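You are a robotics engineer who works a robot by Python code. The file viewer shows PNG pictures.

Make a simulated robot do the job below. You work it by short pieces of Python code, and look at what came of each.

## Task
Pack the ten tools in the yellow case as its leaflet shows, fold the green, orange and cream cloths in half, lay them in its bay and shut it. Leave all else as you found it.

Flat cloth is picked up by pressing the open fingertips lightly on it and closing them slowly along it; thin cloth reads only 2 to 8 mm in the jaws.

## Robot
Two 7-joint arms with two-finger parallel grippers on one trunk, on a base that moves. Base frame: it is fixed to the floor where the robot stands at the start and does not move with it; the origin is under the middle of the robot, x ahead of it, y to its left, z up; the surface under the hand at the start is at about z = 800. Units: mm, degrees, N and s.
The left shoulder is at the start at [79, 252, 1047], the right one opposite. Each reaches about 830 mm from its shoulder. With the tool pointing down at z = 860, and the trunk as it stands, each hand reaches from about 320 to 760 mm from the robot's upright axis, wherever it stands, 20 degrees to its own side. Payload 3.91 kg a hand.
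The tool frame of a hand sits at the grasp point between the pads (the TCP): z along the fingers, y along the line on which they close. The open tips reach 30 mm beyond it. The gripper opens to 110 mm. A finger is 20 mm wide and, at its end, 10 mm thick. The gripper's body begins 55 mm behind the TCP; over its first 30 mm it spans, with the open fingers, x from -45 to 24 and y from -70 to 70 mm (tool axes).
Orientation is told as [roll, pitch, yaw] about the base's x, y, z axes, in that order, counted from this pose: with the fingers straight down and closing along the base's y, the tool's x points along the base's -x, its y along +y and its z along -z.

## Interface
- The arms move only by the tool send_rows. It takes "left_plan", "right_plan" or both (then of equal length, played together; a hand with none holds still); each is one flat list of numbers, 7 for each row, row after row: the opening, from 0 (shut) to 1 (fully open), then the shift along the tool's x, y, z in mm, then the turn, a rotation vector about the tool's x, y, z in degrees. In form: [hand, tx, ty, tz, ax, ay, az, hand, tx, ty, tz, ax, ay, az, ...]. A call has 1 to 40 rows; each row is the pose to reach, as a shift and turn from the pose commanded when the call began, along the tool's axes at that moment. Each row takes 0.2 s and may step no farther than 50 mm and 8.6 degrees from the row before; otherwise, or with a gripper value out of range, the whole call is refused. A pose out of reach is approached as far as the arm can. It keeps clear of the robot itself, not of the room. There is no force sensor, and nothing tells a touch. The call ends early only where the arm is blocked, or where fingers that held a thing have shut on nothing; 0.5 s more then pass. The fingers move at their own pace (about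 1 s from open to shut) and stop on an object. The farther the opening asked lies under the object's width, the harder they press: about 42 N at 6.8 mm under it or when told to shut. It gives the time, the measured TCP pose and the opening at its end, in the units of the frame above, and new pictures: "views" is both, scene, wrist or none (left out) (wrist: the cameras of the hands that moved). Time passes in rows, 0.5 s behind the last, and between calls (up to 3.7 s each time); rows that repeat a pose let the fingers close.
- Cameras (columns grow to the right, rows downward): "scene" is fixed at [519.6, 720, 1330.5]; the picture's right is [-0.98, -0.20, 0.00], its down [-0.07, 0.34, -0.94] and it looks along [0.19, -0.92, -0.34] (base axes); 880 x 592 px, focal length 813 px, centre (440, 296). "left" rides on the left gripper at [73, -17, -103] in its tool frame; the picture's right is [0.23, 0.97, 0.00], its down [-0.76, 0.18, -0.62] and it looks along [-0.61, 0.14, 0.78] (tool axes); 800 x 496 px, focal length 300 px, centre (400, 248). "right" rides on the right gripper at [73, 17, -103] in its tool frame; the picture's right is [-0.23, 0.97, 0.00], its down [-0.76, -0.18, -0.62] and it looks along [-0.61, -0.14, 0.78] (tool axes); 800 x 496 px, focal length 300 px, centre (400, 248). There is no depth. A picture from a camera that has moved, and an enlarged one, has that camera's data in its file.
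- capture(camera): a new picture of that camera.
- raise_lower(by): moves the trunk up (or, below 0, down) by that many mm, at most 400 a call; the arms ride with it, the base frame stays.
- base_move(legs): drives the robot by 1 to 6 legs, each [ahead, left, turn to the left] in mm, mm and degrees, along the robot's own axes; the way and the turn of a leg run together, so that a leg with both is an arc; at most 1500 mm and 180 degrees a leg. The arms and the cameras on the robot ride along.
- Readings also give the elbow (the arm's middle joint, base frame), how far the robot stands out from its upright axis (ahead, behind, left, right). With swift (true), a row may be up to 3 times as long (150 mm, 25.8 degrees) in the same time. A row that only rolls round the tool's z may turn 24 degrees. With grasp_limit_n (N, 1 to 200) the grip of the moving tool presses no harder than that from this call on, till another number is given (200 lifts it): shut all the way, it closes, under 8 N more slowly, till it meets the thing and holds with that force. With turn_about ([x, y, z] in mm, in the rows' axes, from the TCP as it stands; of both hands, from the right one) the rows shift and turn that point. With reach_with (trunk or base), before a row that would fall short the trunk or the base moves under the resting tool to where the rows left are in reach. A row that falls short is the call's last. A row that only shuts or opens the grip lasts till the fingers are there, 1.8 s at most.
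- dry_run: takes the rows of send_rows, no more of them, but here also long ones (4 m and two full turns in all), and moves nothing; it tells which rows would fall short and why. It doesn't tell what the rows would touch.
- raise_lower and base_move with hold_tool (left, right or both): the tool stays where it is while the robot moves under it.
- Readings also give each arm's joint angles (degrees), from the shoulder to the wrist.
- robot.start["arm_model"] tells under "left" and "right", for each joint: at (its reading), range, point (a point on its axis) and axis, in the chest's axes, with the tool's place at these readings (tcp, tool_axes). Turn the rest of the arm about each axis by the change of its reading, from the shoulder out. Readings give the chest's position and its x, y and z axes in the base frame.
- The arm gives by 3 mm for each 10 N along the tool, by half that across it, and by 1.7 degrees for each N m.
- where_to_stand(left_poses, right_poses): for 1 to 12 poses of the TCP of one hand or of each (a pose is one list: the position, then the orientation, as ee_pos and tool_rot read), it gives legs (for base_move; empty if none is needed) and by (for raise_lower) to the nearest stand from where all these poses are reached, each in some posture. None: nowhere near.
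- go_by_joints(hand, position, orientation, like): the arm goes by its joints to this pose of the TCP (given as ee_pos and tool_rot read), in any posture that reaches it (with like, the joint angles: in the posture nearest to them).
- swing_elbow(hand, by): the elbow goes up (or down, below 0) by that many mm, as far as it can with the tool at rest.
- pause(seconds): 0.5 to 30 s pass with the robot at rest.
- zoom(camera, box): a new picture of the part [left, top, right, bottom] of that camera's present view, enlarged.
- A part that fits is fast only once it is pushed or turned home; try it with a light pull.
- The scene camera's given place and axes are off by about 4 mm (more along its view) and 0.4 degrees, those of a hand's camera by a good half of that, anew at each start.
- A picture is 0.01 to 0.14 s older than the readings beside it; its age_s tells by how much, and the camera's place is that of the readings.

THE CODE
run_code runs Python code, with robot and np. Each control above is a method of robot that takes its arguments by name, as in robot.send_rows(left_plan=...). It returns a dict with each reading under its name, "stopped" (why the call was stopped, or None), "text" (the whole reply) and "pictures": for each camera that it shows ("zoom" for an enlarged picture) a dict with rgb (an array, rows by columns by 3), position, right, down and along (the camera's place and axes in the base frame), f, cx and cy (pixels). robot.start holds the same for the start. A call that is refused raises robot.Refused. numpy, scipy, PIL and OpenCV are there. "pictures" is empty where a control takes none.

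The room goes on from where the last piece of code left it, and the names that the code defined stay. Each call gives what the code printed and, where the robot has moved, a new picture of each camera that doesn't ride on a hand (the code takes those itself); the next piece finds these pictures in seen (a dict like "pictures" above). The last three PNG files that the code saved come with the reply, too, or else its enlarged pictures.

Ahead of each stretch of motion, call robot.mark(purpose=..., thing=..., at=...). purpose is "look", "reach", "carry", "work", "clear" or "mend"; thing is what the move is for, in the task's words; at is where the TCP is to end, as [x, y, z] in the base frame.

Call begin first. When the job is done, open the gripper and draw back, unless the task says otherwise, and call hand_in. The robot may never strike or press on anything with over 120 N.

Request:
begin()

```text
The code runs in /workdir/runs/start0.
clock: 0.0
left_ee_pos: [362.1, -60.2, 1190.0]
left_tool_rot: [0.3, 0.1, 0.2]
left_grip_width: 110.2
left_joint angles: [162.6, 0.1, -76.2, 77.2, -52.2, 109.0, -91.2]
left_elbow: [331.9, 222.9, 1264.0]
right_ee_pos: [400.3, -414.4, 1123.2]
right_tool_rot: [-0.5, -0.3, 0.2]
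right_grip_width: 110.2
right_joint angles: [27.6, 122.1, 29.5, 102.9, 126.4, -101.8, 26.7]
right_elbow: [124.0, -526.0, 1233.0]
trunk travel left (down, up): [-309.0, 206.0]
robot x, y, heading: [-0.5, -0.5, -0.1]
stands out: [450.0, 310.0, 310.0, 610.0]
chest position: [62.7, 0.0, 1058.0]
chest axes: [[0.8373, 0.0, -0.5468], [0.0, 1.0, 0.0], [0.5468, 0.0, 0.8373]]
at 0 s; pictures: scene
```

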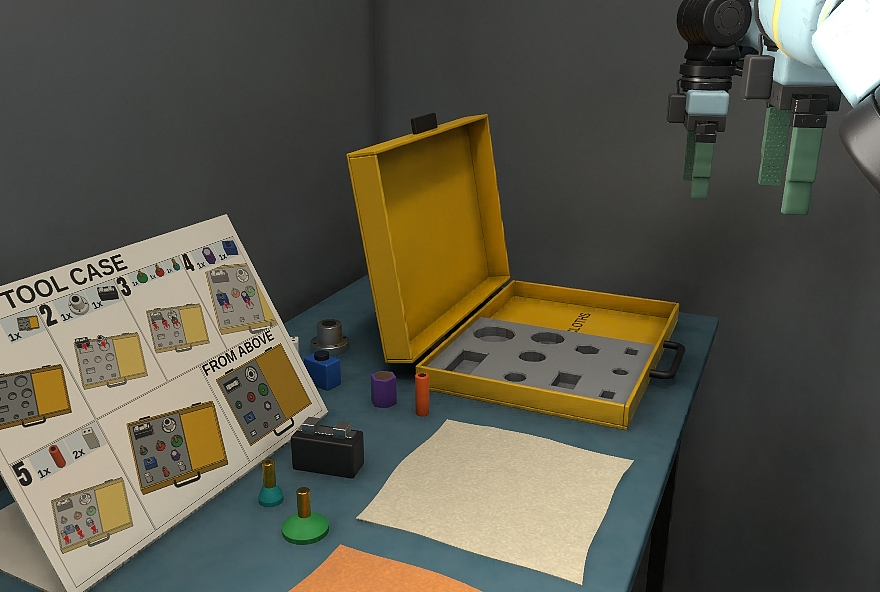

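```python
from PIL import Image
import json
print(robot.start.keys())
print(robot.start['text'])
print(robot.start['arm_model'])
def save(p,name):
    Image.fromarray(p['rgb']).save(name)
pl=robot.capture(camera='left'); pr=robot.capture(camera='right')
print(pl['text']); 
save(pl['pictures']['left'],'l0.png'); save(pr['pictures']['right'],'r0.png')
z=robot.zoom(camera='scene',box=[0,200,340,592])
save(z['pictures']['zoom'],'z0.png')
print({k:v for k,v in z['pictures']['zoom'].items() if k!='rgb'}, z['pictures']['zoom']['rgb'].shape)
```

```text
dict_keys(['stopped', 'text', 'clock', 'left_ee_pos', 'left_tool_rot', 'left_grip_width', 'left_joint angles', 'left_elbow', 'right_ee_pos', 'right_tool_rot', 'right_grip_width', 'right_joint angles', 'right_elbow', 'trunk travel left (down, up)', 'robot x, y, heading', 'stands out', 'chest position', 'chest axes', 'pictures', 'arm_model'])
clock: 0.0
left_ee_pos: [362.1, -60.2, 1190.0]
left_tool_rot: [0.3, 0.1, 0.2]
left_grip_width: 110.2
left_joint angles: [162.6, 0.1, -76.2, 77.2, -52.2, 109.0, -91.2]
left_elbow: [331.9, 222.9, 1264.0]
right_ee_pos: [400.3, -414.4, 1123.2]
right_tool_rot: [-0.5, -0.3, 0.2]
right_grip_width: 110.2
right_joint angles: [27.6, 122.1, 29.5, 102.9, 126.4, -101.8, 26.7]
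right_elbow: [124.0, -526.0, 1233.0]
trunk travel left (down, up): [-309.0, 206.0]
robot x, y, heading: [-0.5, -0.5, -0.1]
stands out: [450.0, 310.0, 310.0, 610.0]
chest position: [62.7, 0.0, 1058.0]
chest axes: [[0.8373, 0.0, -0.5468], [0.0, 1.0, 0.0], [0.5468, 0.0, 0.8373]]
{'left': {'at': [162.59, 0.08, -76.2, 77.25, -52.21, 109.02, -91.18], 'range': [[-66.0, 170.0], [-23.0, 147.0], [-147.0, 147.0], [2.0, 144.0], [-164.0, 164.0], [-115.0, 115.0], [-172.0, 172.0]], 'point': [[20.0, 182.0, 0.0], [20.0, 252.0, 0.0], [49.9, 252.1, 95.3], [112.8, 223.3, 319.7], [107.7, 136.7, 374.8], [75.2, -61.1, 433.6], [105.2, -60.8, 387.5]], 'axis': [[0.0, -1.0, 0.0], [-0.9542, 0.0, 0.2992], [-0.2992, -0.0013, -0.9542], [0.9267, -0.2385, -0.2903], [0.1555, 0.9469, -0.2814], [0.8381, 0.0243, 0.5449], [-0.545, -0.0055, 0.8384]], 'slides': [False, False, False, False, False, False, False], 'tcp': [178.8, -60.1, 274.3], 'tool_axes': [[-0.8384, -0.0038, -0.545], [-0.0062, 1.0, 0.0026], [0.545, 0.0055, -0.8384]]}, 'right': {'at': [27.62, 122.08, 29.45, 102.92, 126.43, -101.75, 26.69], 'range': [[-66.0, 170.0], [-23.0, 147.0], [-147.0, 147.0], [2.0, 144.0], [-164.0, 164.0], [-115.0, 115.0], [-172.0, 172.0]], 'point': [[20.0, -182.0, 0.0], [20.0, -252.0, 0.0], [-4.6, -336.6, 47.0], [-44.6, -526.1, 179.8], [12.9, -505.5, 262.5], [142.2, -412.8, 397.8], [172.5, -413.3, 351.9]], 'axis': [[0.0, -1.0, 0.0], [-0.8861, 0.0, -0.4635], [-0.2462, -0.8473, 0.4706], [-0.7777, 0.4625, 0.4258], [0.6189, 0.4439, 0.648], [0.3727, -0.8922, 0.2552], [0.5509, -0.0086, -0.8345]], 'slides': [False, False, False, False, False, False, False], 'tcp': [246.9, -414.4, 239.3], 'tool_axes': [[-0.8346, -0.0028, -0.5509], [0.0024, 1.0, -0.0087], [0.5509, -0.0086, -0.8345]]}}
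taken
{'position': array([ 519.6,  720. , 1330.5]), 'right': array([-0.9799, -0.1995,  0.    ]), 'down': array([-0.0684,  0.3357, -0.9395]), 'along': array([ 0.1875, -0.9206, -0.3426]), 'f': 1228.2, 'cx': 664.5, 'cy': 145.0, 'age_s': 0.058} (592, 880, 3)
at 0 s; pictures: l0.png, r0.png, z0.png
```

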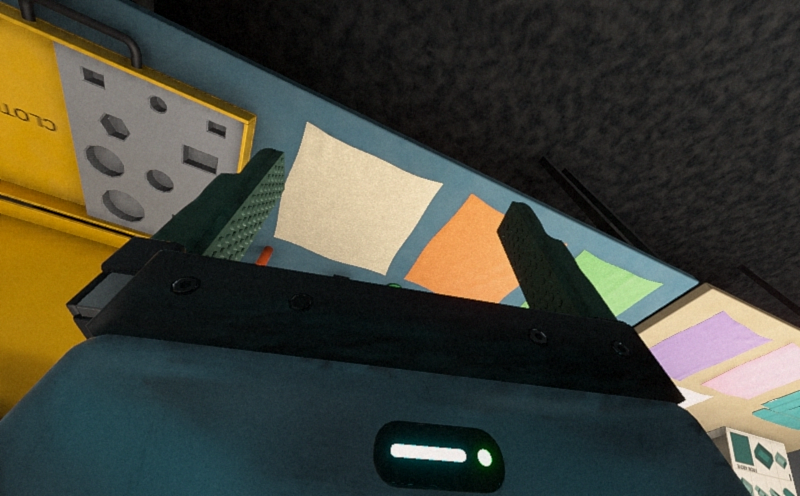

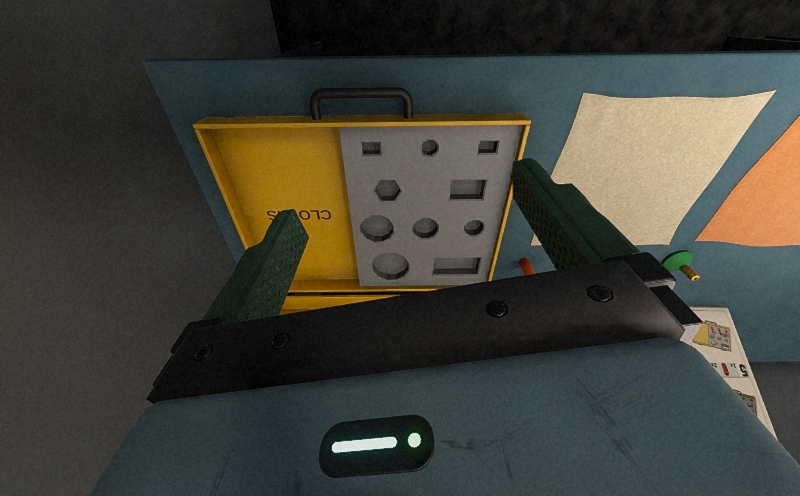

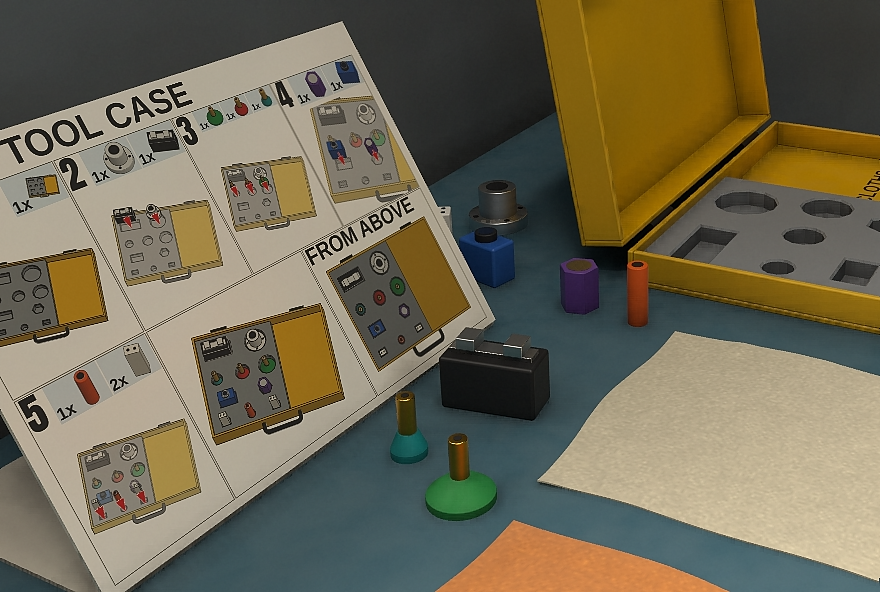

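```python
def zm(cam,box,name):
    z=robot.zoom(camera=cam,box=box)['pictures']['zoom']; save(z,name); return z
z1=zm('scene',[0,240,150,341],'z1.png')
z2=zm('scene',[140,220,310,335],'z2.png')
z3=zm('scene',[190,330,340,431],'z3.png')
```

```text
at 0 s; pictures: z1.png, z2.png, z3.png
```

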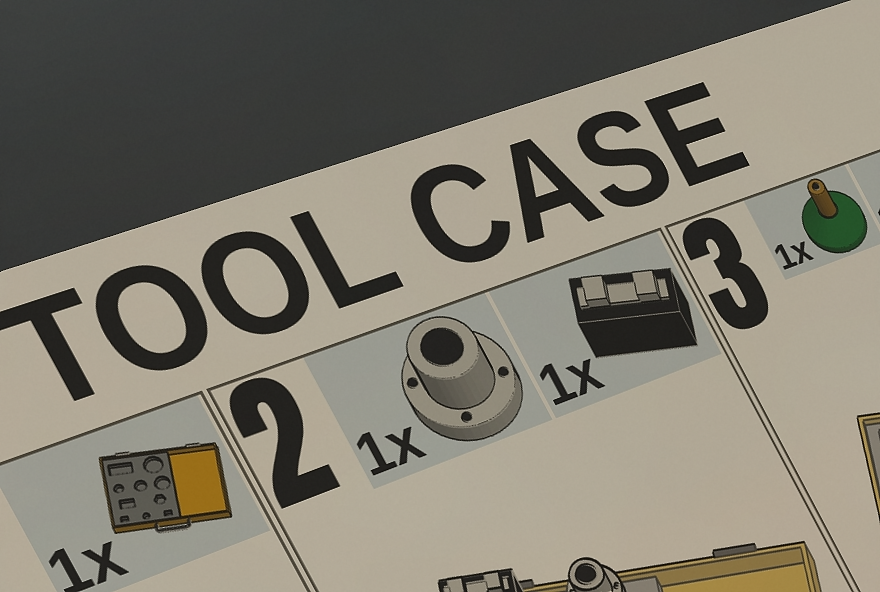

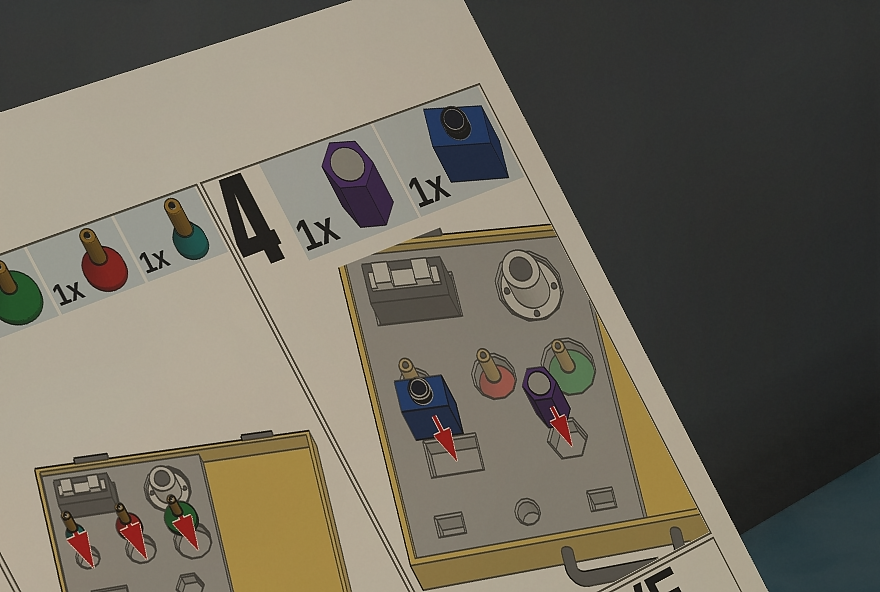

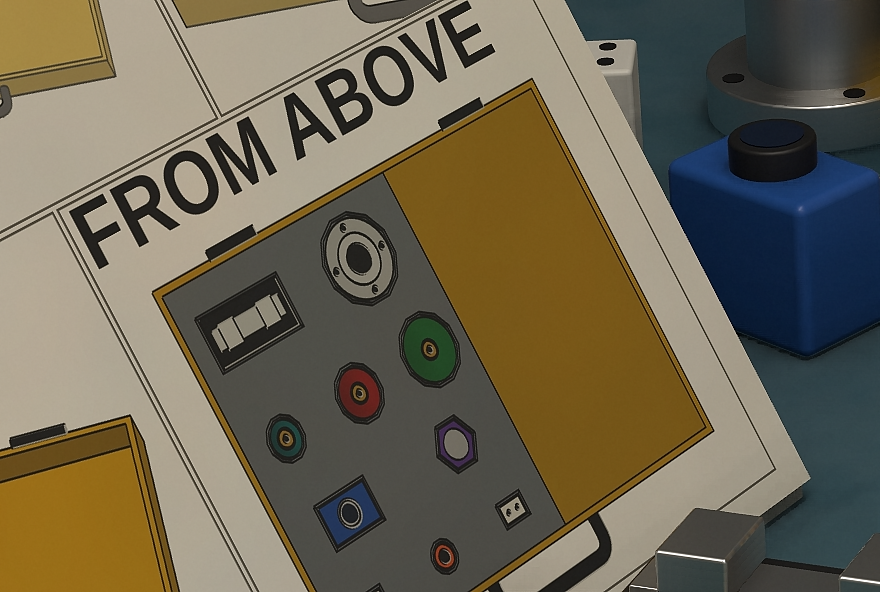

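```python
z1=zm('scene',[100,390,250,500],'z1.png')
z2=zm('scene',[0,410,190,560],'z2.png')
z3=zm('scene',[260,305,440,426],'z3.png')
```

```text
at 0 s; pictures: z1.png, z2.png, z3.png
```

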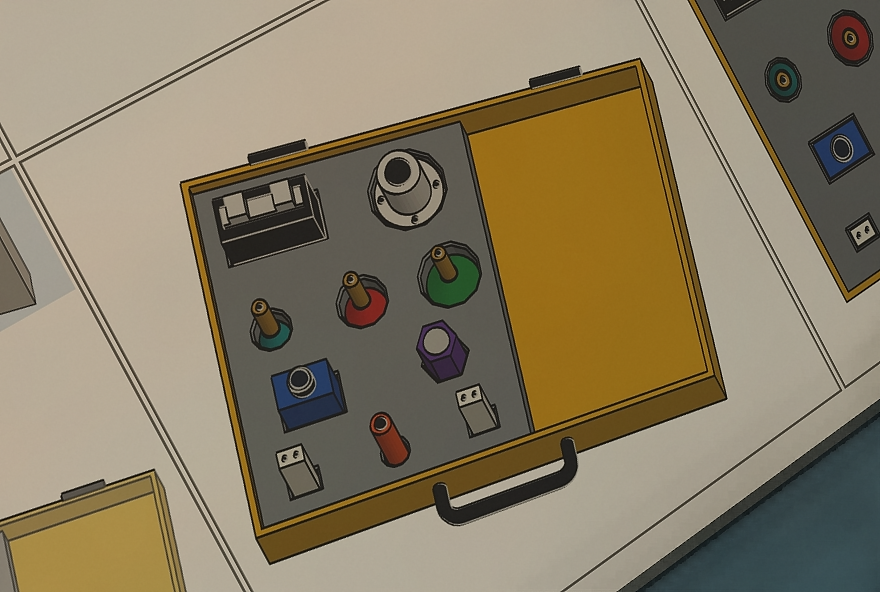

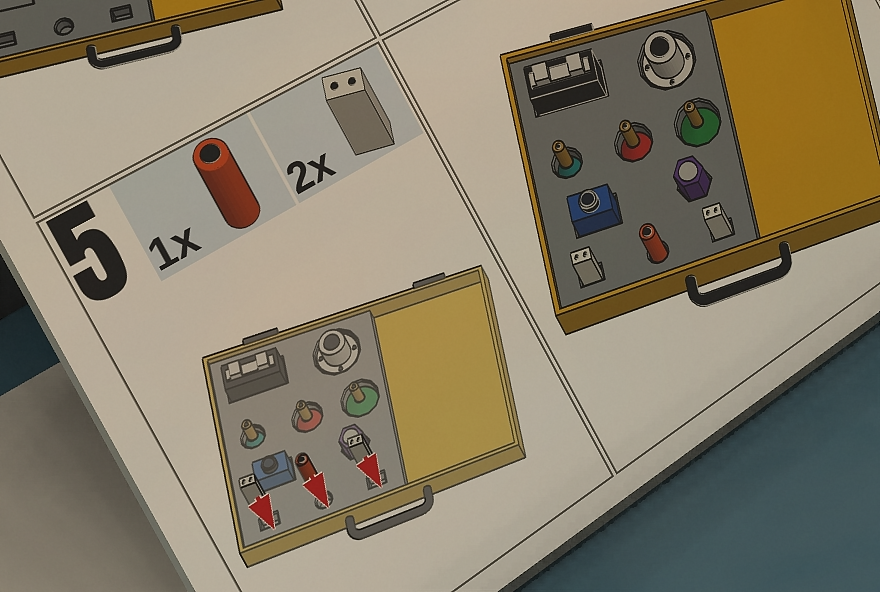

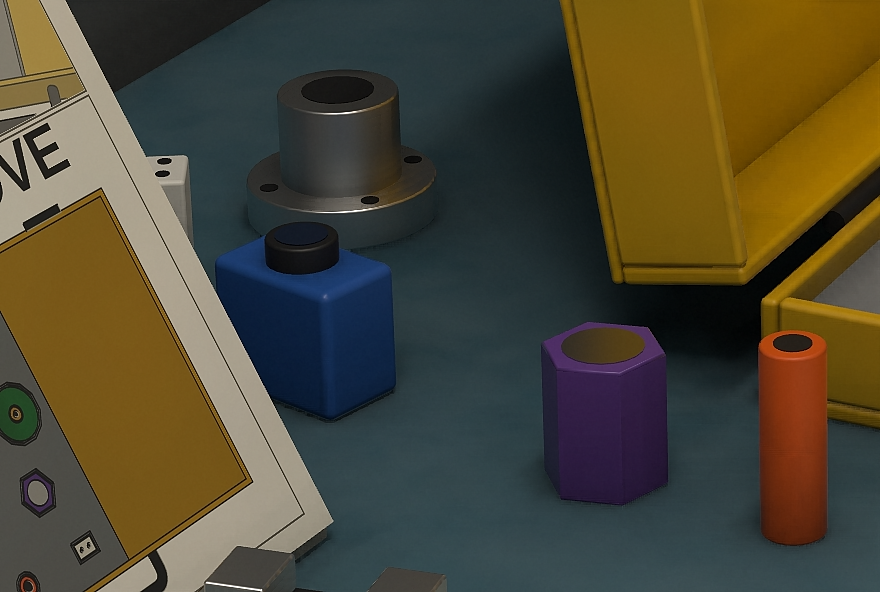

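```python
import cv2
from scipy.spatial.transform import Rotation as Rot
from PIL import ImageDraw
def ray(p,u,v):
    d=np.array(p['along'])+np.array(p['right'])*(u-p['cx'])/p['f']+np.array(p['down'])*(v-p['cy'])/p['f']
    return np.array(p['position'],float), d/np.linalg.norm(d)
def onz(p,u,v,z):
    o,d=ray(p,u,v); return o+d*(z-o[2])/d[2]
def proj(p,X):
    X=np.asarray(X,float)-np.array(p['position'])
    M=np.linalg.inv(np.array([p['right'],p['down'],p['along']]).T)
    c=X@M.T
    return np.stack([p['cx']+p['f']*c[...,0]/c[...,2],p['cy']+p['f']*c[...,1]/c[...,2]],-1)
def tri(*obs):
    A=np.zeros((3,3));b=np.zeros(3);rs=[]
    for p,u,v in obs:
        o,d=ray(p,u,v);M=np.eye(3)-np.outer(d,d);A+=M;b+=M@o;rs.append((o,M))
    X=np.linalg.solve(A,b)
    return X,[round(float(np.linalg.norm(M@(X-o))),1) for o,M in rs]
def ortho(p,z,x0,x1,y0,y1,s=1.0,grid=50,name=None):
    # up = +x, left = +y
    xs=np.arange(x1,x0,-1/s);ys=np.arange(y1,y0,-1/s)
    Y,X=np.meshgrid(ys,xs)
    P=np.stack([X,Y,np.full_like(X,z)],-1)
    uv=proj(p,P).astype(np.float32)
    dep=(P-np.array(p['position']))@np.array(p['along'])
    uv[dep<1]=-10
    im=cv2.remap(p['rgb'],uv[...,0]-0.5*0,uv[...,1]-0.5*0,cv2.INTER_CUBIC)
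    I=Image.fromarray(im);D=ImageDraw.Draw(I,'RGBA')
    if grid:
        for x in np.arange(np.ceil(x0/grid)*grid,x1,grid):
            r=(x1-x)*s;D.line([(0,r),(I.width,r)],fill=(255,255,255,70));D.text((2,r),str(int(x)),fill=(255,255,0,255))
        for y in np.arange(np.ceil(y0/grid)*grid,y1,grid):
            c=(y1-y)*s;D.line([(c,0),(c,I.height)],fill=(255,255,255,70));D.text((c+1,2),str(int(y)),fill=(255,255,0,255))
    if name:I.save(name)
    return I
S0=robot.capture(camera='scene')['pictures']['scene'];L0=pl['pictures']['left'];R0=pr['pictures']['right']
for p in (S0,L0,R0):print({k:v for k,v in p.items() if k!='rgb'})
ortho(S0,800,250,1000,-750,600,1,name='a.png')
ortho(L0,800,250,1000,-750,900,0.9,name='b.png')
ortho(R0,800,250,1000,-750,600,1,name='c.png')
```

```text
{'position': array([ 519.6,  720. , 1330.5]), 'right': array([-0.9799, -0.1995,  0.    ]), 'down': array([-0.0684,  0.3357, -0.9395]), 'along': array([ 0.1875, -0.9206, -0.3426]), 'f': 813.3, 'cx': 440.0, 'cy': 296.0, 'age_s': 0.058}
{'position': array([ 289.2,  -78.3, 1292.3]), 'right': array([-0.2318,  0.9728,  0.0067]), 'down': array([0.7614, 0.1771, 0.6236]), 'along': array([ 0.6054,  0.1495, -0.7818]), 'f': 300.5, 'cx': 400.0, 'cy': 248.0, 'age_s': 0.021}
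{'position': array([ 326.7, -397.7, 1225.9]), 'right': array([ 0.2238,  0.9746, -0.0059]), 'down': array([ 0.7585, -0.1704,  0.629 ]), 'along': array([ 0.6121, -0.1452, -0.7774]), 'f': 300.5, 'cx': 400.0, 'cy': 248.0, 'age_s': 0.041}
at 0 s; pictures: a.png, b.png, c.png
```

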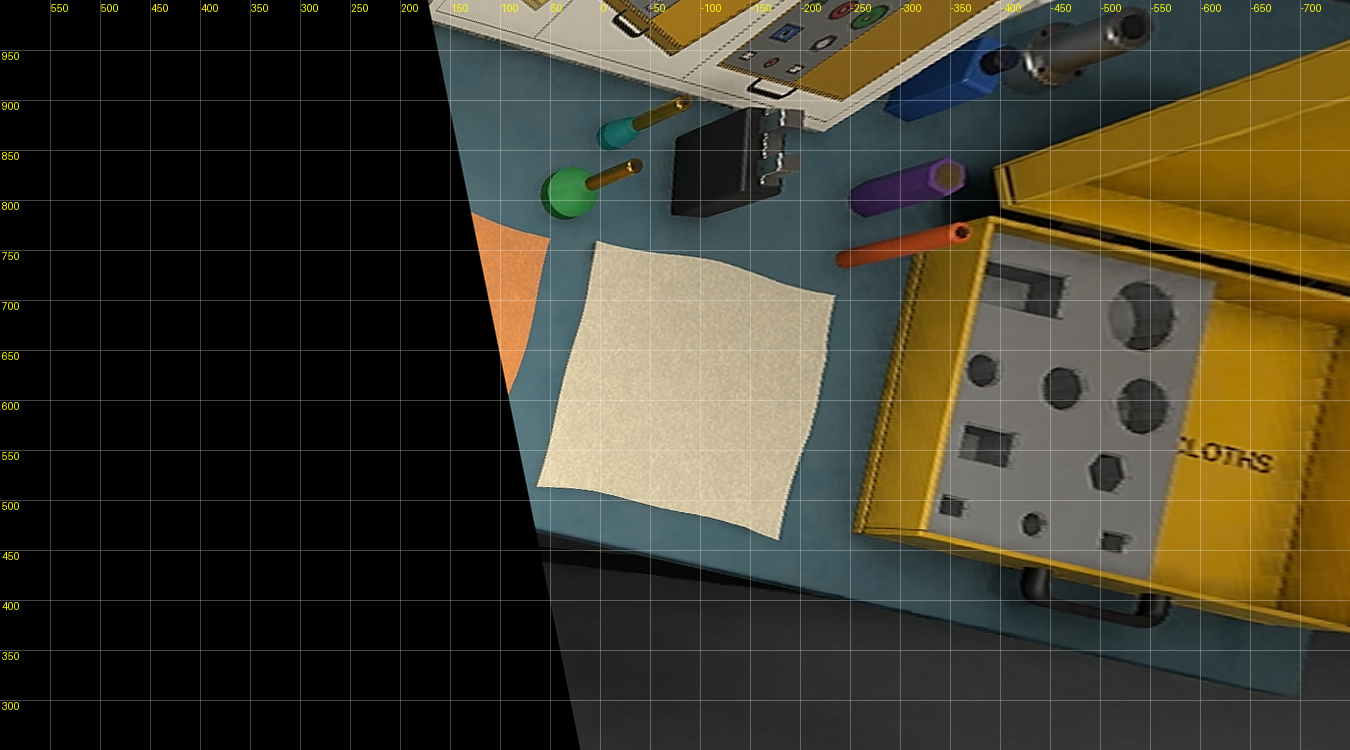

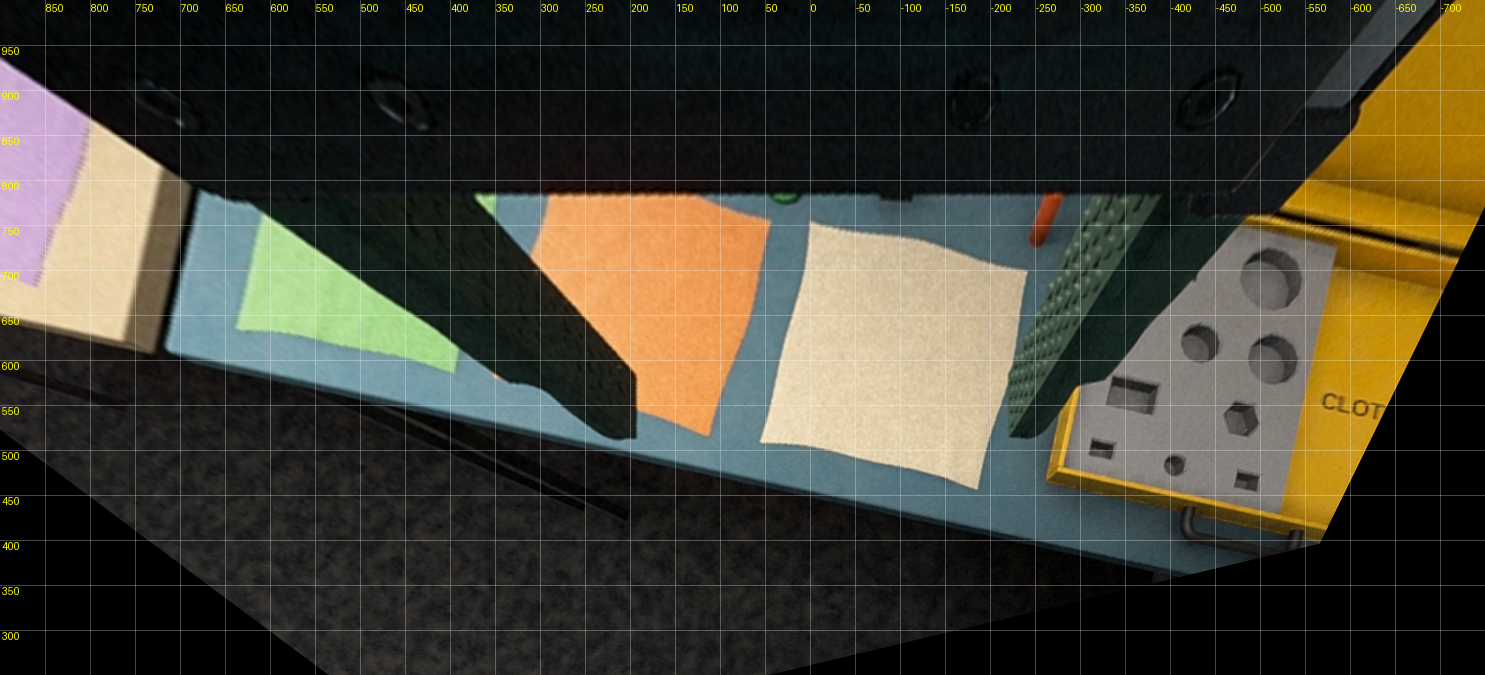

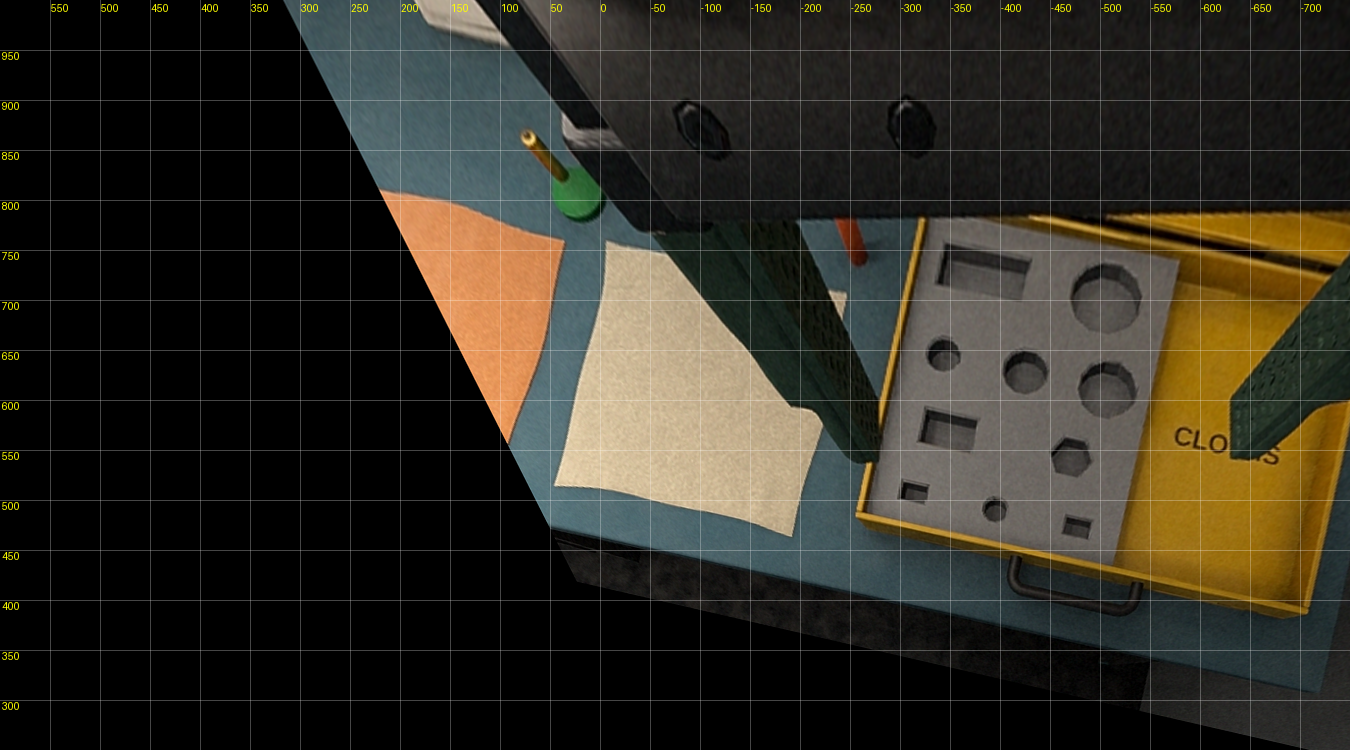

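```python
zA=zm('scene',[405,255,705,457],'z1.png')
zB=zm('right',[300,100,560,300],'z2.png')
zC=zm('scene',[230,410,440,551],'z3.png')
for p in (zA,zB,zC):print({k:v for k,v in p.items() if k!='rgb'},p['rgb'].shape)
```

```text
{'position': array([ 519.6,  720. , 1330.5]), 'right': array([-0.9799, -0.1995,  0.    ]), 'down': array([-0.0684,  0.3357, -0.9395]), 'along': array([ 0.1875, -0.9206, -0.3426]), 'f': 2383.4, 'cx': 103.0, 'cy': 120.2, 'age_s': 0.058} (592, 880, 3)
{'position': array([ 326.7, -397.7, 1225.9]), 'right': array([ 0.2238,  0.9746, -0.0059]), 'down': array([ 0.7585, -0.1704,  0.629 ]), 'along': array([ 0.6121, -0.1452, -0.7774]), 'f': 745.2, 'cx': 325.6, 'cy': 367.0, 'age_s': 0.041} (496, 800, 3)
{'position': array([ 519.6,  720. , 1330.5]), 'right': array([-0.9799, -0.1995,  0.    ]), 'down': array([-0.0684,  0.3357, -0.9395]), 'along': array([ 0.1875, -0.9206, -0.3426]), 'f': 3407.9, 'cx': 880.0, 'cy': -477.1, 'age_s': 0.058} (592, 880, 3)
at 0 s; pictures: z1.png, z2.png, z3.png
```

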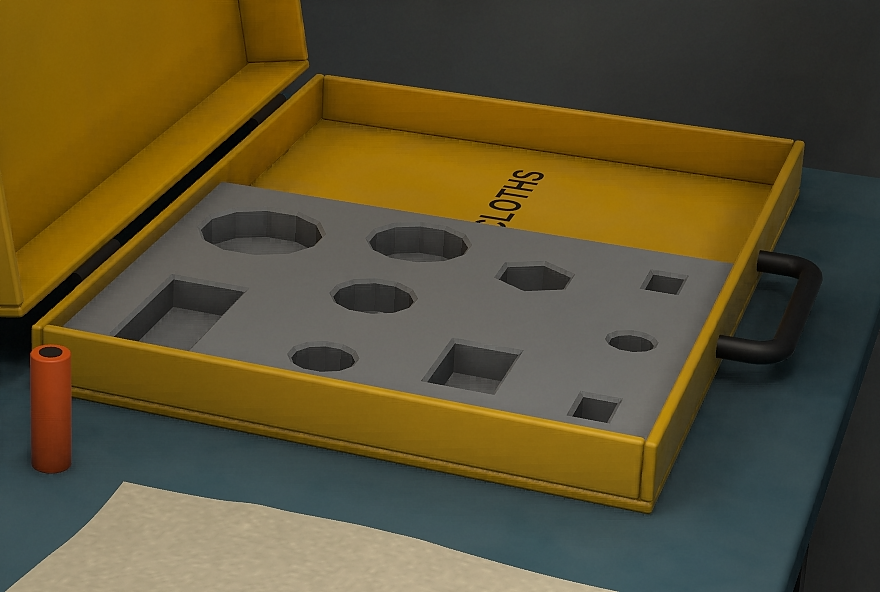

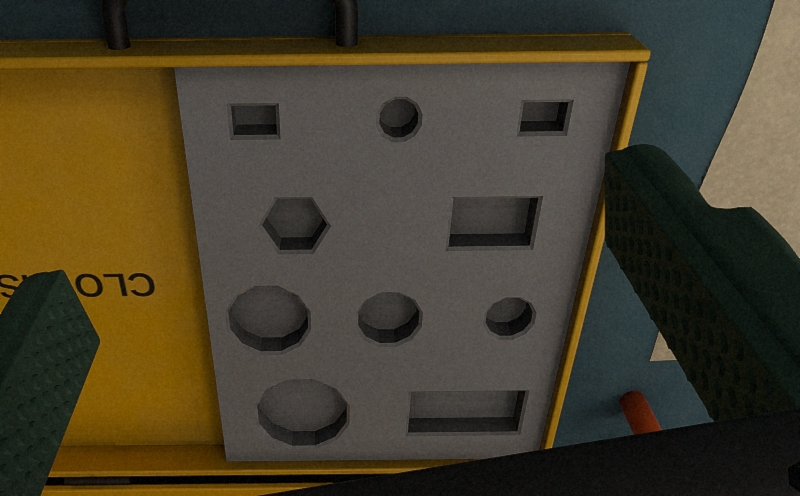

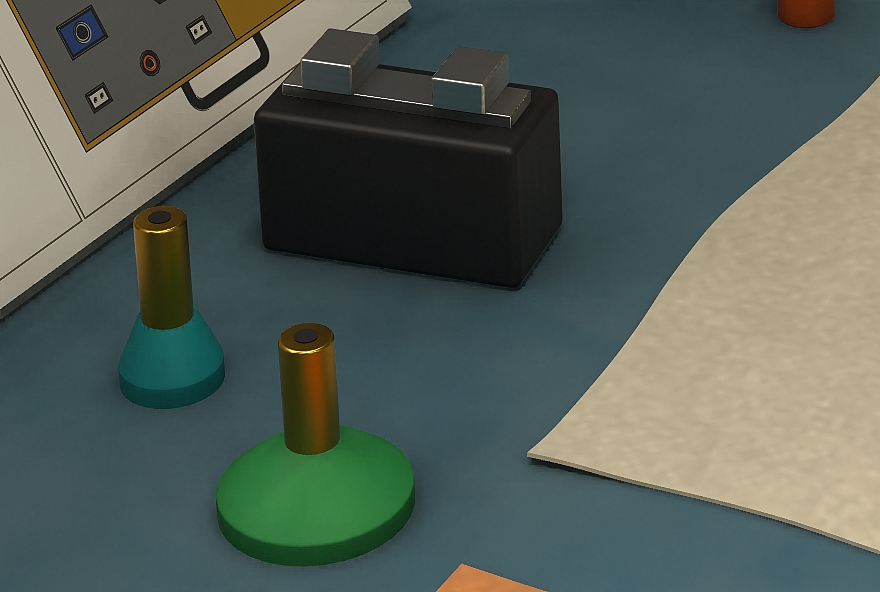

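```python
pk={'flange':((262,232),(303,412)),'green':((419,244),(270,318)),'red':((374,298),(390,318)),'teal':((323,358),(510,317)),'hex':((535,277),(295,224)),'orange':((632,341),(400,118)),
'wR':((664,283),(254,121)),'wL':((594,408),(545,117)),'blue_c1':((449,338),(535,249)),'blue_c2':((524,350),(544,195)),'blk_c':((171,275),(407,435)),'caseFLtop':((655,441),(650,52)),'caseFLbot':((652,512),(632,33))}
for k,(a,b) in pk.items():
    X,r=tri((zA,*a),(zB,*b));print(k,X.round(1),r)
for k,(s,l,r) in {'cream FL':((582,583),(443,184),(776,91)),'cream FR':((634,461),(306,121),(583,93)),'cream BL':((357,518),(387,275),(670,244)),'cream BR':((447,420),(274,236),(531,246))}.items():
    print(k,tri((S0,*s),(L0,*l),(R0,*r)),tri((S0,*s),(R0,*r))[0].round(1),tri((S0,*s),(L0,*l))[0].round(1),tri((L0,*l),(R0,*r))[0].round(1))
```

```text
flange [ 679.7 -498.1  820.1] [3.4, 3.4]
green [ 593.3 -499.1  819.6] [3.6, 3.6]
red [ 610.6 -421.5  819.8] [3.6, 3.6]
teal [ 628.  -344.2  819.7] [3.0, 3.0]
hex [ 529.6 -465.7  819.5] [3.7, 3.7]
orange [ 479.6 -393.3  819.8] [3.5, 3.5]
wR [ 463.1 -472.1  819. ] [4.1, 4.1]
wL [ 497.2 -315.6  819.3] [3.3, 3.3]
blue_c1 [ 566.1 -329.5  842.5] [2.3, 2.3]
blue_c2 [ 531.3 -322.9  843. ] [3.2, 3.2]
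blk_c [ 718.6 -427.4  821.1] [3.3, 3.3]
caseFLtop [ 470.5 -264.7  830.5] [3.1, 3.1]
caseFLbot [ 470.1 -262.9  795.9] [4.0, 4.0]
cream FL (array([515.13231745,  55.84034921, 794.32681937]), [1.9, 3.6, 4.5]) [516.   53.1 794.3] [512.7  57.7 796.6] [519.8  61.3 785.5]
cream FR (array([ 461.3810382 , -187.96292759,  793.34393696]), [2.5, 2.4, 4.9]) [ 462.5 -187.8  793.9] [ 459.  -187.8  792.7] [ 463.  -188.1  792.4]
cream BL (array([759.2181564 ,   2.25455257, 796.87824048]), [1.7, 4.6, 3.9]) [760.2  -1.1 797.2] [756.    5.2 799.4] [768.9   7.7 786.7]
cream BR (array([ 707.49486505, -243.28414042,  794.22110076]), [1.7, 3.7, 5.4]) [ 708.7 -243.7  795.6] [ 705.2 -242.6  792.8] [ 709.7 -243.4  792.9]
at 0 s; pictures: none, as the robot has not moved
```

```python
TH=np.radians(-12.1)
U=np.array([np.cos(TH),np.sin(TH),0]);V=np.array([-np.sin(TH),np.cos(TH),0])
def uv(X):X=np.asarray(X,float);return np.array([X@U,X@V,X[2]]).round(1)
def xy(u,v,z):return U*u+V*v+np.array([0,0,z])
def onplane(p,a,b,n,d):
    o,r=ray(p,a,b);return o+r*(d-o@n)/(r@n)
ZT=797
for k,(a,b) in {'flange':(342,213),'blue near corner':(330,418),'blue right':(395,390),'hex':(605,484),'orange':(794,533),'leaflet corner':(330,535)}.items():
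    X=onz(z3,a,b,ZT);print(k,X.round(1),uv(X))
for k,(a,b) in {'tableFR':(719,317),'table back1':(365,276),'table back2':(283,323),'table front':(631,591),'leaflet BL':(76,592),'leaflet BR':(327,416),'caseFLbot':(627,429),'caseBLbot':(418,387)}.items():
    X=onz(S0,a,b,ZT);print(k,X.round(1),uv(X))
vL=uv(onz(S0,627,429,ZT))[1]
for k,(a,b) in {'lid top back':(347,153),'lid top front':(379,152),'lid bot back':(385,362),'lid bot front':(413,362),'case top back':(416,367),'case top front':(628,405)}.items():
    X=onplane(S0,a,b,V,vL);print(k,X.round(1),uv(X))
zD=zm('scene',[320,90,560,251],'z1.png')
zE=zm('scene',[0,480,167,592],'z2.png')
zF=zm('left',[560,240,800,496],'z3.png')
```

```text
flange [ 937.2 -433.5  797. ] [1007.2 -227.4  797. ]
blue near corner [ 891.8 -288.6  797. ] [932.4 -95.3 797. ]
blue right [ 878.7 -310.4  797. ] [ 924.2 -119.3  797. ]
hex [ 800.7 -264.3  797. ] [838.3 -90.6 797. ]
orange [ 741.  -246.5  797. ] [776.2 -85.7 797. ]
leaflet corner [ 868.1 -219.5  797. ] [894.8 -32.6 797. ]
tableFR [ 300.9 -705.7  797. ] [ 442.1 -626.9  797. ]
table back1 [ 986.4 -800.3  797. ] [1132.2 -575.8  797. ]
table back2 [1054.  -523.1  797. ] [1140.2 -290.5  797. ]
table front [467.   59.8 797. ] [444.  156.3 797. ]
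leaflet BL [988.1 167.3 797. ] [931.1 370.7 797. ]
leaflet BR [ 867.2 -215.   797. ] [893.  -28.4 797. ]
caseFLbot [ 466.9 -260.   797. ] [ 511.1 -156.4  797. ]
caseBLbot [ 765.5 -325.8  797. ] [ 816.8 -158.1  797. ]
lid top back [ 866.7 -345.7 1132.9] [ 919.9 -156.4 1132.9]
lid top front [ 818.3 -335.4 1137.8] [ 870.4 -156.4 1137.8]
lid bot back [ 817.3 -335.2  828.2] [ 869.4 -156.4  828.2]
lid bot front [ 772.5 -325.6  836.6] [ 823.6 -156.4  836.6]
case top back [ 767.9 -324.6  829.6] [ 818.9 -156.4  829.6]
case top front [ 468.4 -260.4  832.2] [ 512.5 -156.4  832.2]
at 0 s; pictures: z1.png, z2.png, z3.png
```

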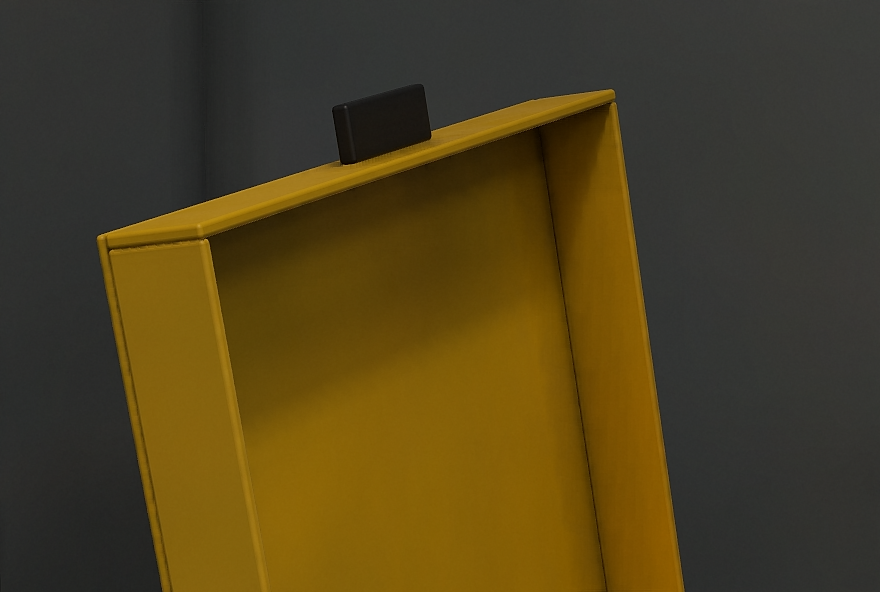

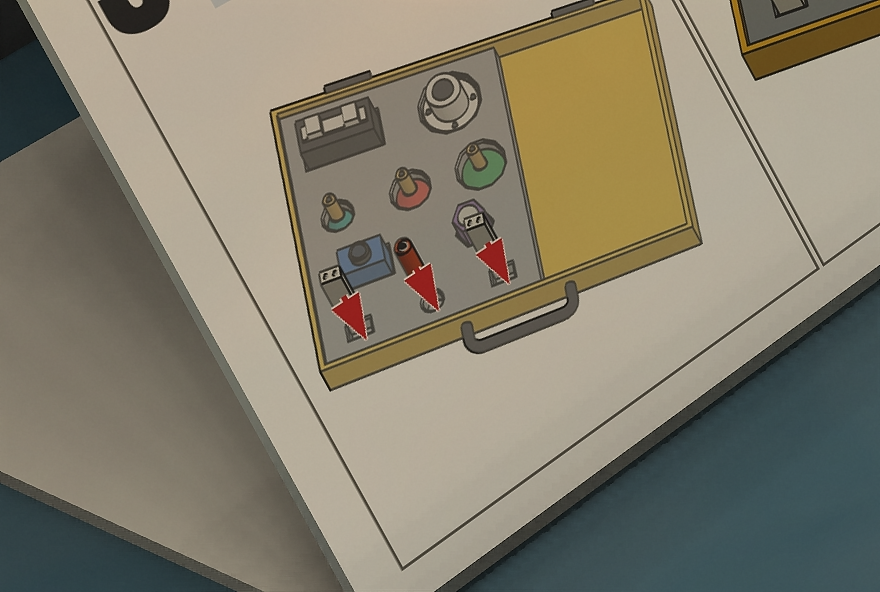

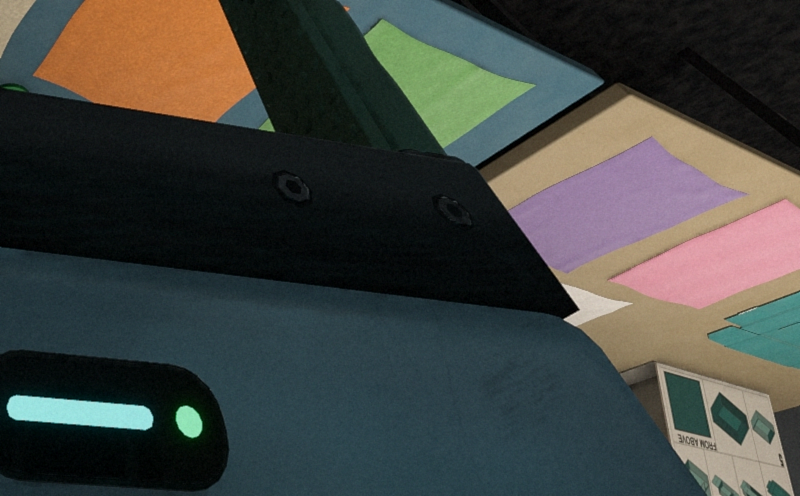

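```python
R00=np.array([[-1,0,0],[0,1,0],[0,0,-1.]])
def rpy2R(r):return Rot.from_euler('xyz',r,degrees=True).as_matrix()@R00
def R2rpy(R):return Rot.from_matrix(R@R00.T).as_euler('xyz',degrees=True)
def Rt(yaw=0,fwd=0,right=0,spin=0):
    # table-frame orientation: spin about tool axis, then tilt (fingers point forward by fwd / to the right by right), then yaw
    return (Rot.from_euler('z',np.degrees(TH)+yaw,degrees=True)*Rot.from_rotvec(np.radians([-right,-fwd,0]))*Rot.from_euler('z',spin,degrees=True)).as_matrix()@R00
def pose(u,v,z,**k):return [float(a) for a in list(xy(u,v,z))+list(R2rpy(Rt(**k)))]
print(Rt(fwd=30)[:,2],Rt(right=30)[:,2])
def wts(l=None,r=None):
    kw={}
    if l:kw['left_poses']=l
    if r:kw['right_poses']=r
    try:
        x=robot.where_to_stand(**kw);return x['text']
    except robot.Refused as e:return 'REF '+str(e)
print(wts([pose(1007,-227,835)]))
print(wts([pose(1007,-227,835,right=35)]))
print(wts([pose(1007,-227,835,right=25,fwd=25)]))
print(wts([pose(830,90,835)]))
print(wts([pose(830,90,835),pose(770,-240,840)]))
print(wts([pose(1050,-100,835)]))
print(wts([pose(1100,-100,835)]))
print(wts(r=[pose(1007,-227,835)]))
```

```text
[ 0.48889162 -0.10480928 -0.8660254 ] [-0.10480928 -0.48889162 -0.8660254 ]
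legs: [[225.0, -300.0, 0.0], [0.0, 0.0, -60.0]]
by: 0.0
legs: [[225.0, -225.0, 0.0], [0.0, 0.0, -60.0]]
by: 0.0
legs: [[300.0, -300.0, 0.0], [0.0, 0.0, -15.0]]
by: 0.0
legs: [[300.0, -150.0, 0.0]]
by: 0.0
legs: [[300.0, -300.0, 0.0]]
by: 0.0
legs: [[225.0, -300.0, 0.0], [0.0, 0.0, -60.0]]
by: 0.0
legs: [[225.0, -300.0, 0.0], [0.0, 0.0, -60.0]]
by: 0.0
legs: [[300.0, -75.0, 0.0], [0.0, 0.0, 15.0]]
by: 0.0
at 0 s; pictures: scene
```

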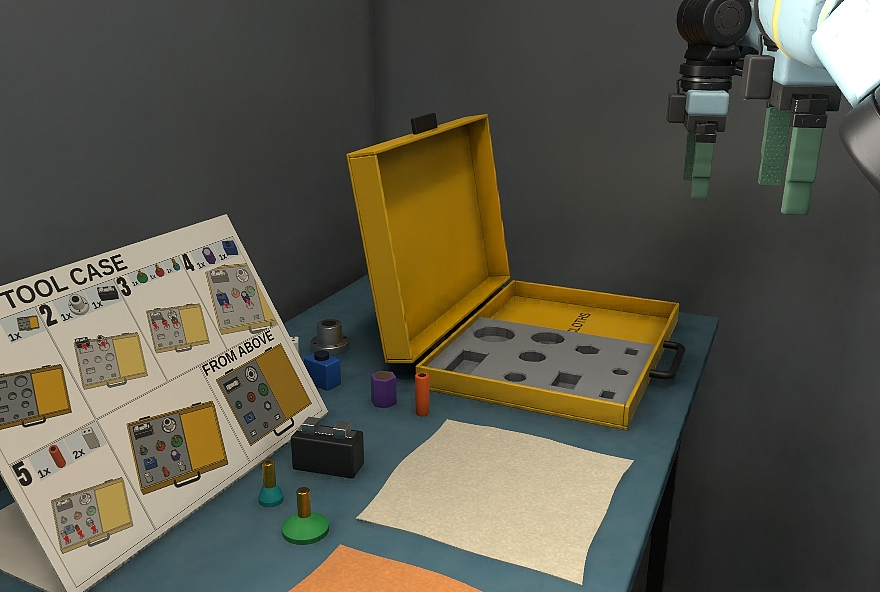

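```python
zG=zm('scene',[560,0,880,230],'z1.png')
st=robot.start
for h in ('left','right'):
    P=np.array(st[h+'_ee_pos']);R=rpy2R(st[h+'_tool_rot'])
    for nm,q in {'tcp':(0,0,0),'tip+':(0,55,30),'tip-':(0,-55,30),'body':(0,70,-55),'wrist':(0,0,-190),'cam':(73,17 if h=='right' else -17,-103)}.items():
        print(h,nm,proj(zG,P+R@np.array(q)).round(0))
zH=zm('scene',[560,420,880,592],'z2.png')
```

```text
left tcp [628. 423.]
left tip+ [647. 543.]
left tip- [589. 476.]
left body [696. 289.]
left wrist [ 712. -165.]
left cam [891. 117.]
right tcp [405. 421.]
right tip+ [408. 502.]
right tip- [390. 456.]
right body [431. 336.]
right wrist [449.  36.]
right cam [586. 226.]
at 0 s; pictures: z1.png, z2.png
```

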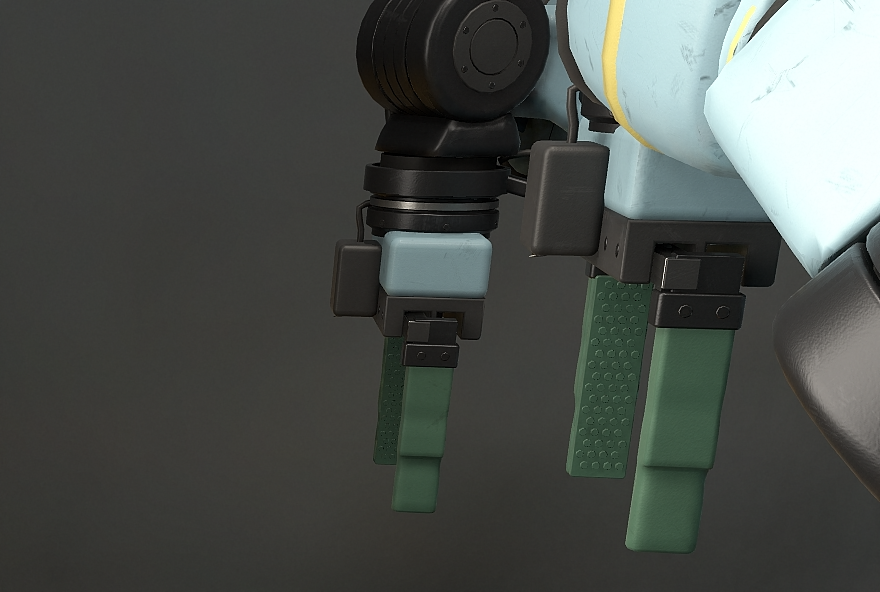

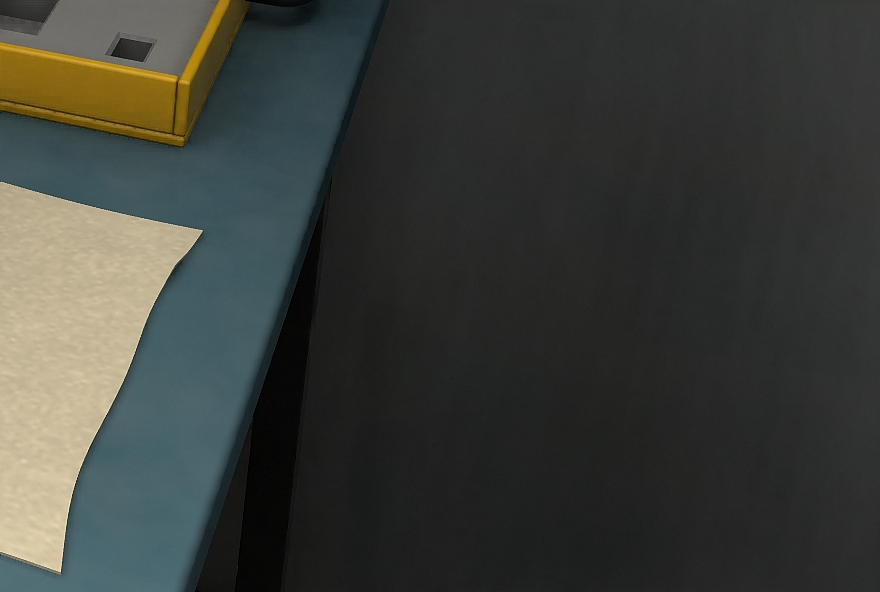

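```python
import time
def stand_of(x):
    p=np.array([-0.5,-0.5]);h=0
    for a,l,t in x['legs']:
        c,s=np.cos(np.radians(h)),np.sin(np.radians(h));p=p+np.array([a*c-l*s,a*s+l*c]);h+=t
    return uv([p[0],p[1],0])[:2],round(h-np.degrees(TH),1),x['by']
t0=time.time()
for (u,v) in [(1150,-100),(1200,-100),(1250,-100),(1350,-100),(1050,200),(1100,200),(1150,200),(1200,200),(1300,200),(1100,600),(1200,600)]:
    try:
        x=robot.where_to_stand(left_poses=[pose(u,v,835)])
        print(u,v,x['text'].replace('\n',' '), stand_of(x) if x.get('legs') is not None else None, round(time.time()-t0))
    except robot.Refused as e:print(e)
for q in [(270,0),(280,55)]:print('wall',uv(onz(R0,*q,0)))
for q in [(543,158),(625,243),(565,168),(650,250)]:print('leg',uv(onz(L0,*q,0)),uv(onplane(L0,*q,U,470)))
e=np.array([0.095,0.995]);n=U*e[0]+V*e[1];B=onz(S0,327,416,ZT)
print('leaflet TR',uv(onplane(S0,227,214,n,B@n)))
```

```text
1150 -100 legs: None by: None None 0
1200 -100 legs: None by: None None 0
1250 -100 legs: None by: None None 0
1350 -100 legs: None by: None None 1
1050 200 legs: [[300.0, 75.0, 0.0], [0.0, 0.0, -60.0]] by: 0.0 (array([277.2, 135.6]), np.float64(-47.9), 0.0) 1
1100 200 legs: [[300.0, 75.0, 0.0], [0.0, 0.0, -60.0]] by: 0.0 (array([277.2, 135.6]), np.float64(-47.9), 0.0) 1
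1150 200 legs: None by: None None 1
1200 200 legs: None by: None None 1
1300 200 legs: None by: None None 1
1100 600 legs: [[375.0, 375.0, 0.0], [0.0, 0.0, -60.0]] by: 0.0 (array([287.7, 444.7]), np.float64(-47.9), 0.0) 2
1200 600 legs: None by: None None 2
wall [ 384.9 -737.2    0. ]
wall [ 531.6 -744.7    0. ]
leg [491.8 791.2   0. ] [470.  700.  146.1]
leg [ 671.  1532.8    0. ] [470.  695.6 698.6]
leg [485.2 914.9   0. ] [470.  839.  105.4]
leg [ 645.9 1701.7    0. ] [470.  830.4 655.5]
leaflet TR [1041.6  -42.6 1061.3]
at 0 s; pictures: scene
```

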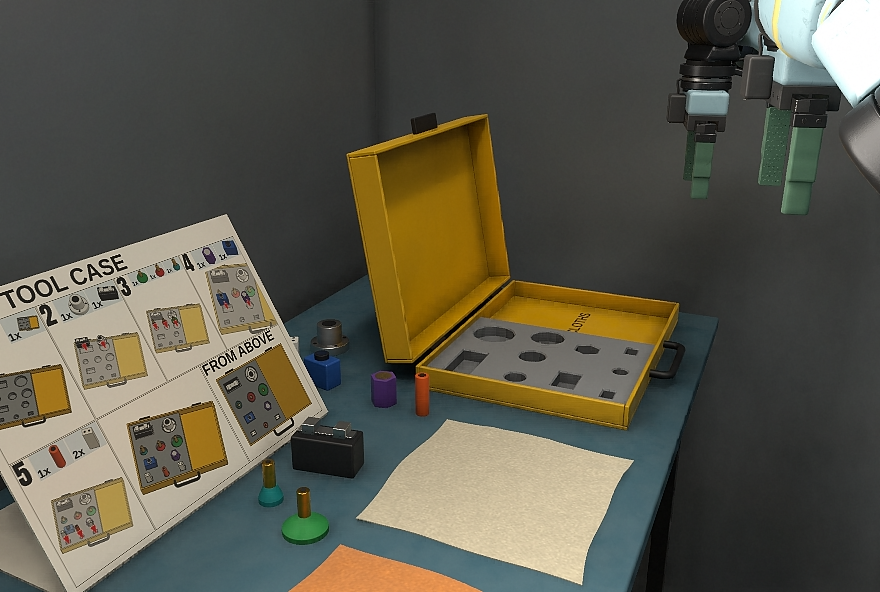

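```python
best={}
rng=np.random.default_rng(0)
t0=time.time()
for i in range(120):
    u=rng.uniform(930,1120);v=rng.uniform(-350,400)
    kw=dict(left_poses=[pose(u,v,835)])
    if i%2: kw['right_poses']=[pose(rng.uniform(750,1000),v-rng.uniform(100,500),835)]
    x=robot.where_to_stand(**kw)
    if x.get('legs') is not None:
        s,h,by=stand_of(x);best.setdefault((h,by),[]).append(tuple(s))
for k in sorted(best):print(k,sorted(set(best[k]),reverse=True)[:4])
print(time.time()-t0)
```

```text
(np.float64(-47.9), 0.0) [(np.float64(282.5), np.float64(-246.8)), (np.float64(277.2), np.float64(135.6)), (np.float64(266.8), np.float64(-173.4))]
(np.float64(-47.9), 100.0) [(np.float64(308.7), np.float64(-11.0))]
(np.float64(-17.9), 0.0) [(np.float64(350.6), np.float64(151.3)), (np.float64(340.1), np.float64(-157.7)), (np.float64(324.4), np.float64(-84.4))]
(np.float64(-17.9), 100.0) [(np.float64(382.0), np.float64(4.7)), (np.float64(371.6), np.float64(-304.4))]
(np.float64(-2.9), 0.0) [(np.float64(392.5), np.float64(313.7)), (np.float64(382.0), np.float64(4.7)), (np.float64(371.6), np.float64(-304.4)), (np.float64(366.3), np.float64(78.0))]
(np.float64(-2.9), 100.0) [(np.float64(423.9), np.float64(167.1)), (np.float64(413.4), np.float64(-142.0))]
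21.875620365142822
at 0 s; pictures: scene
```

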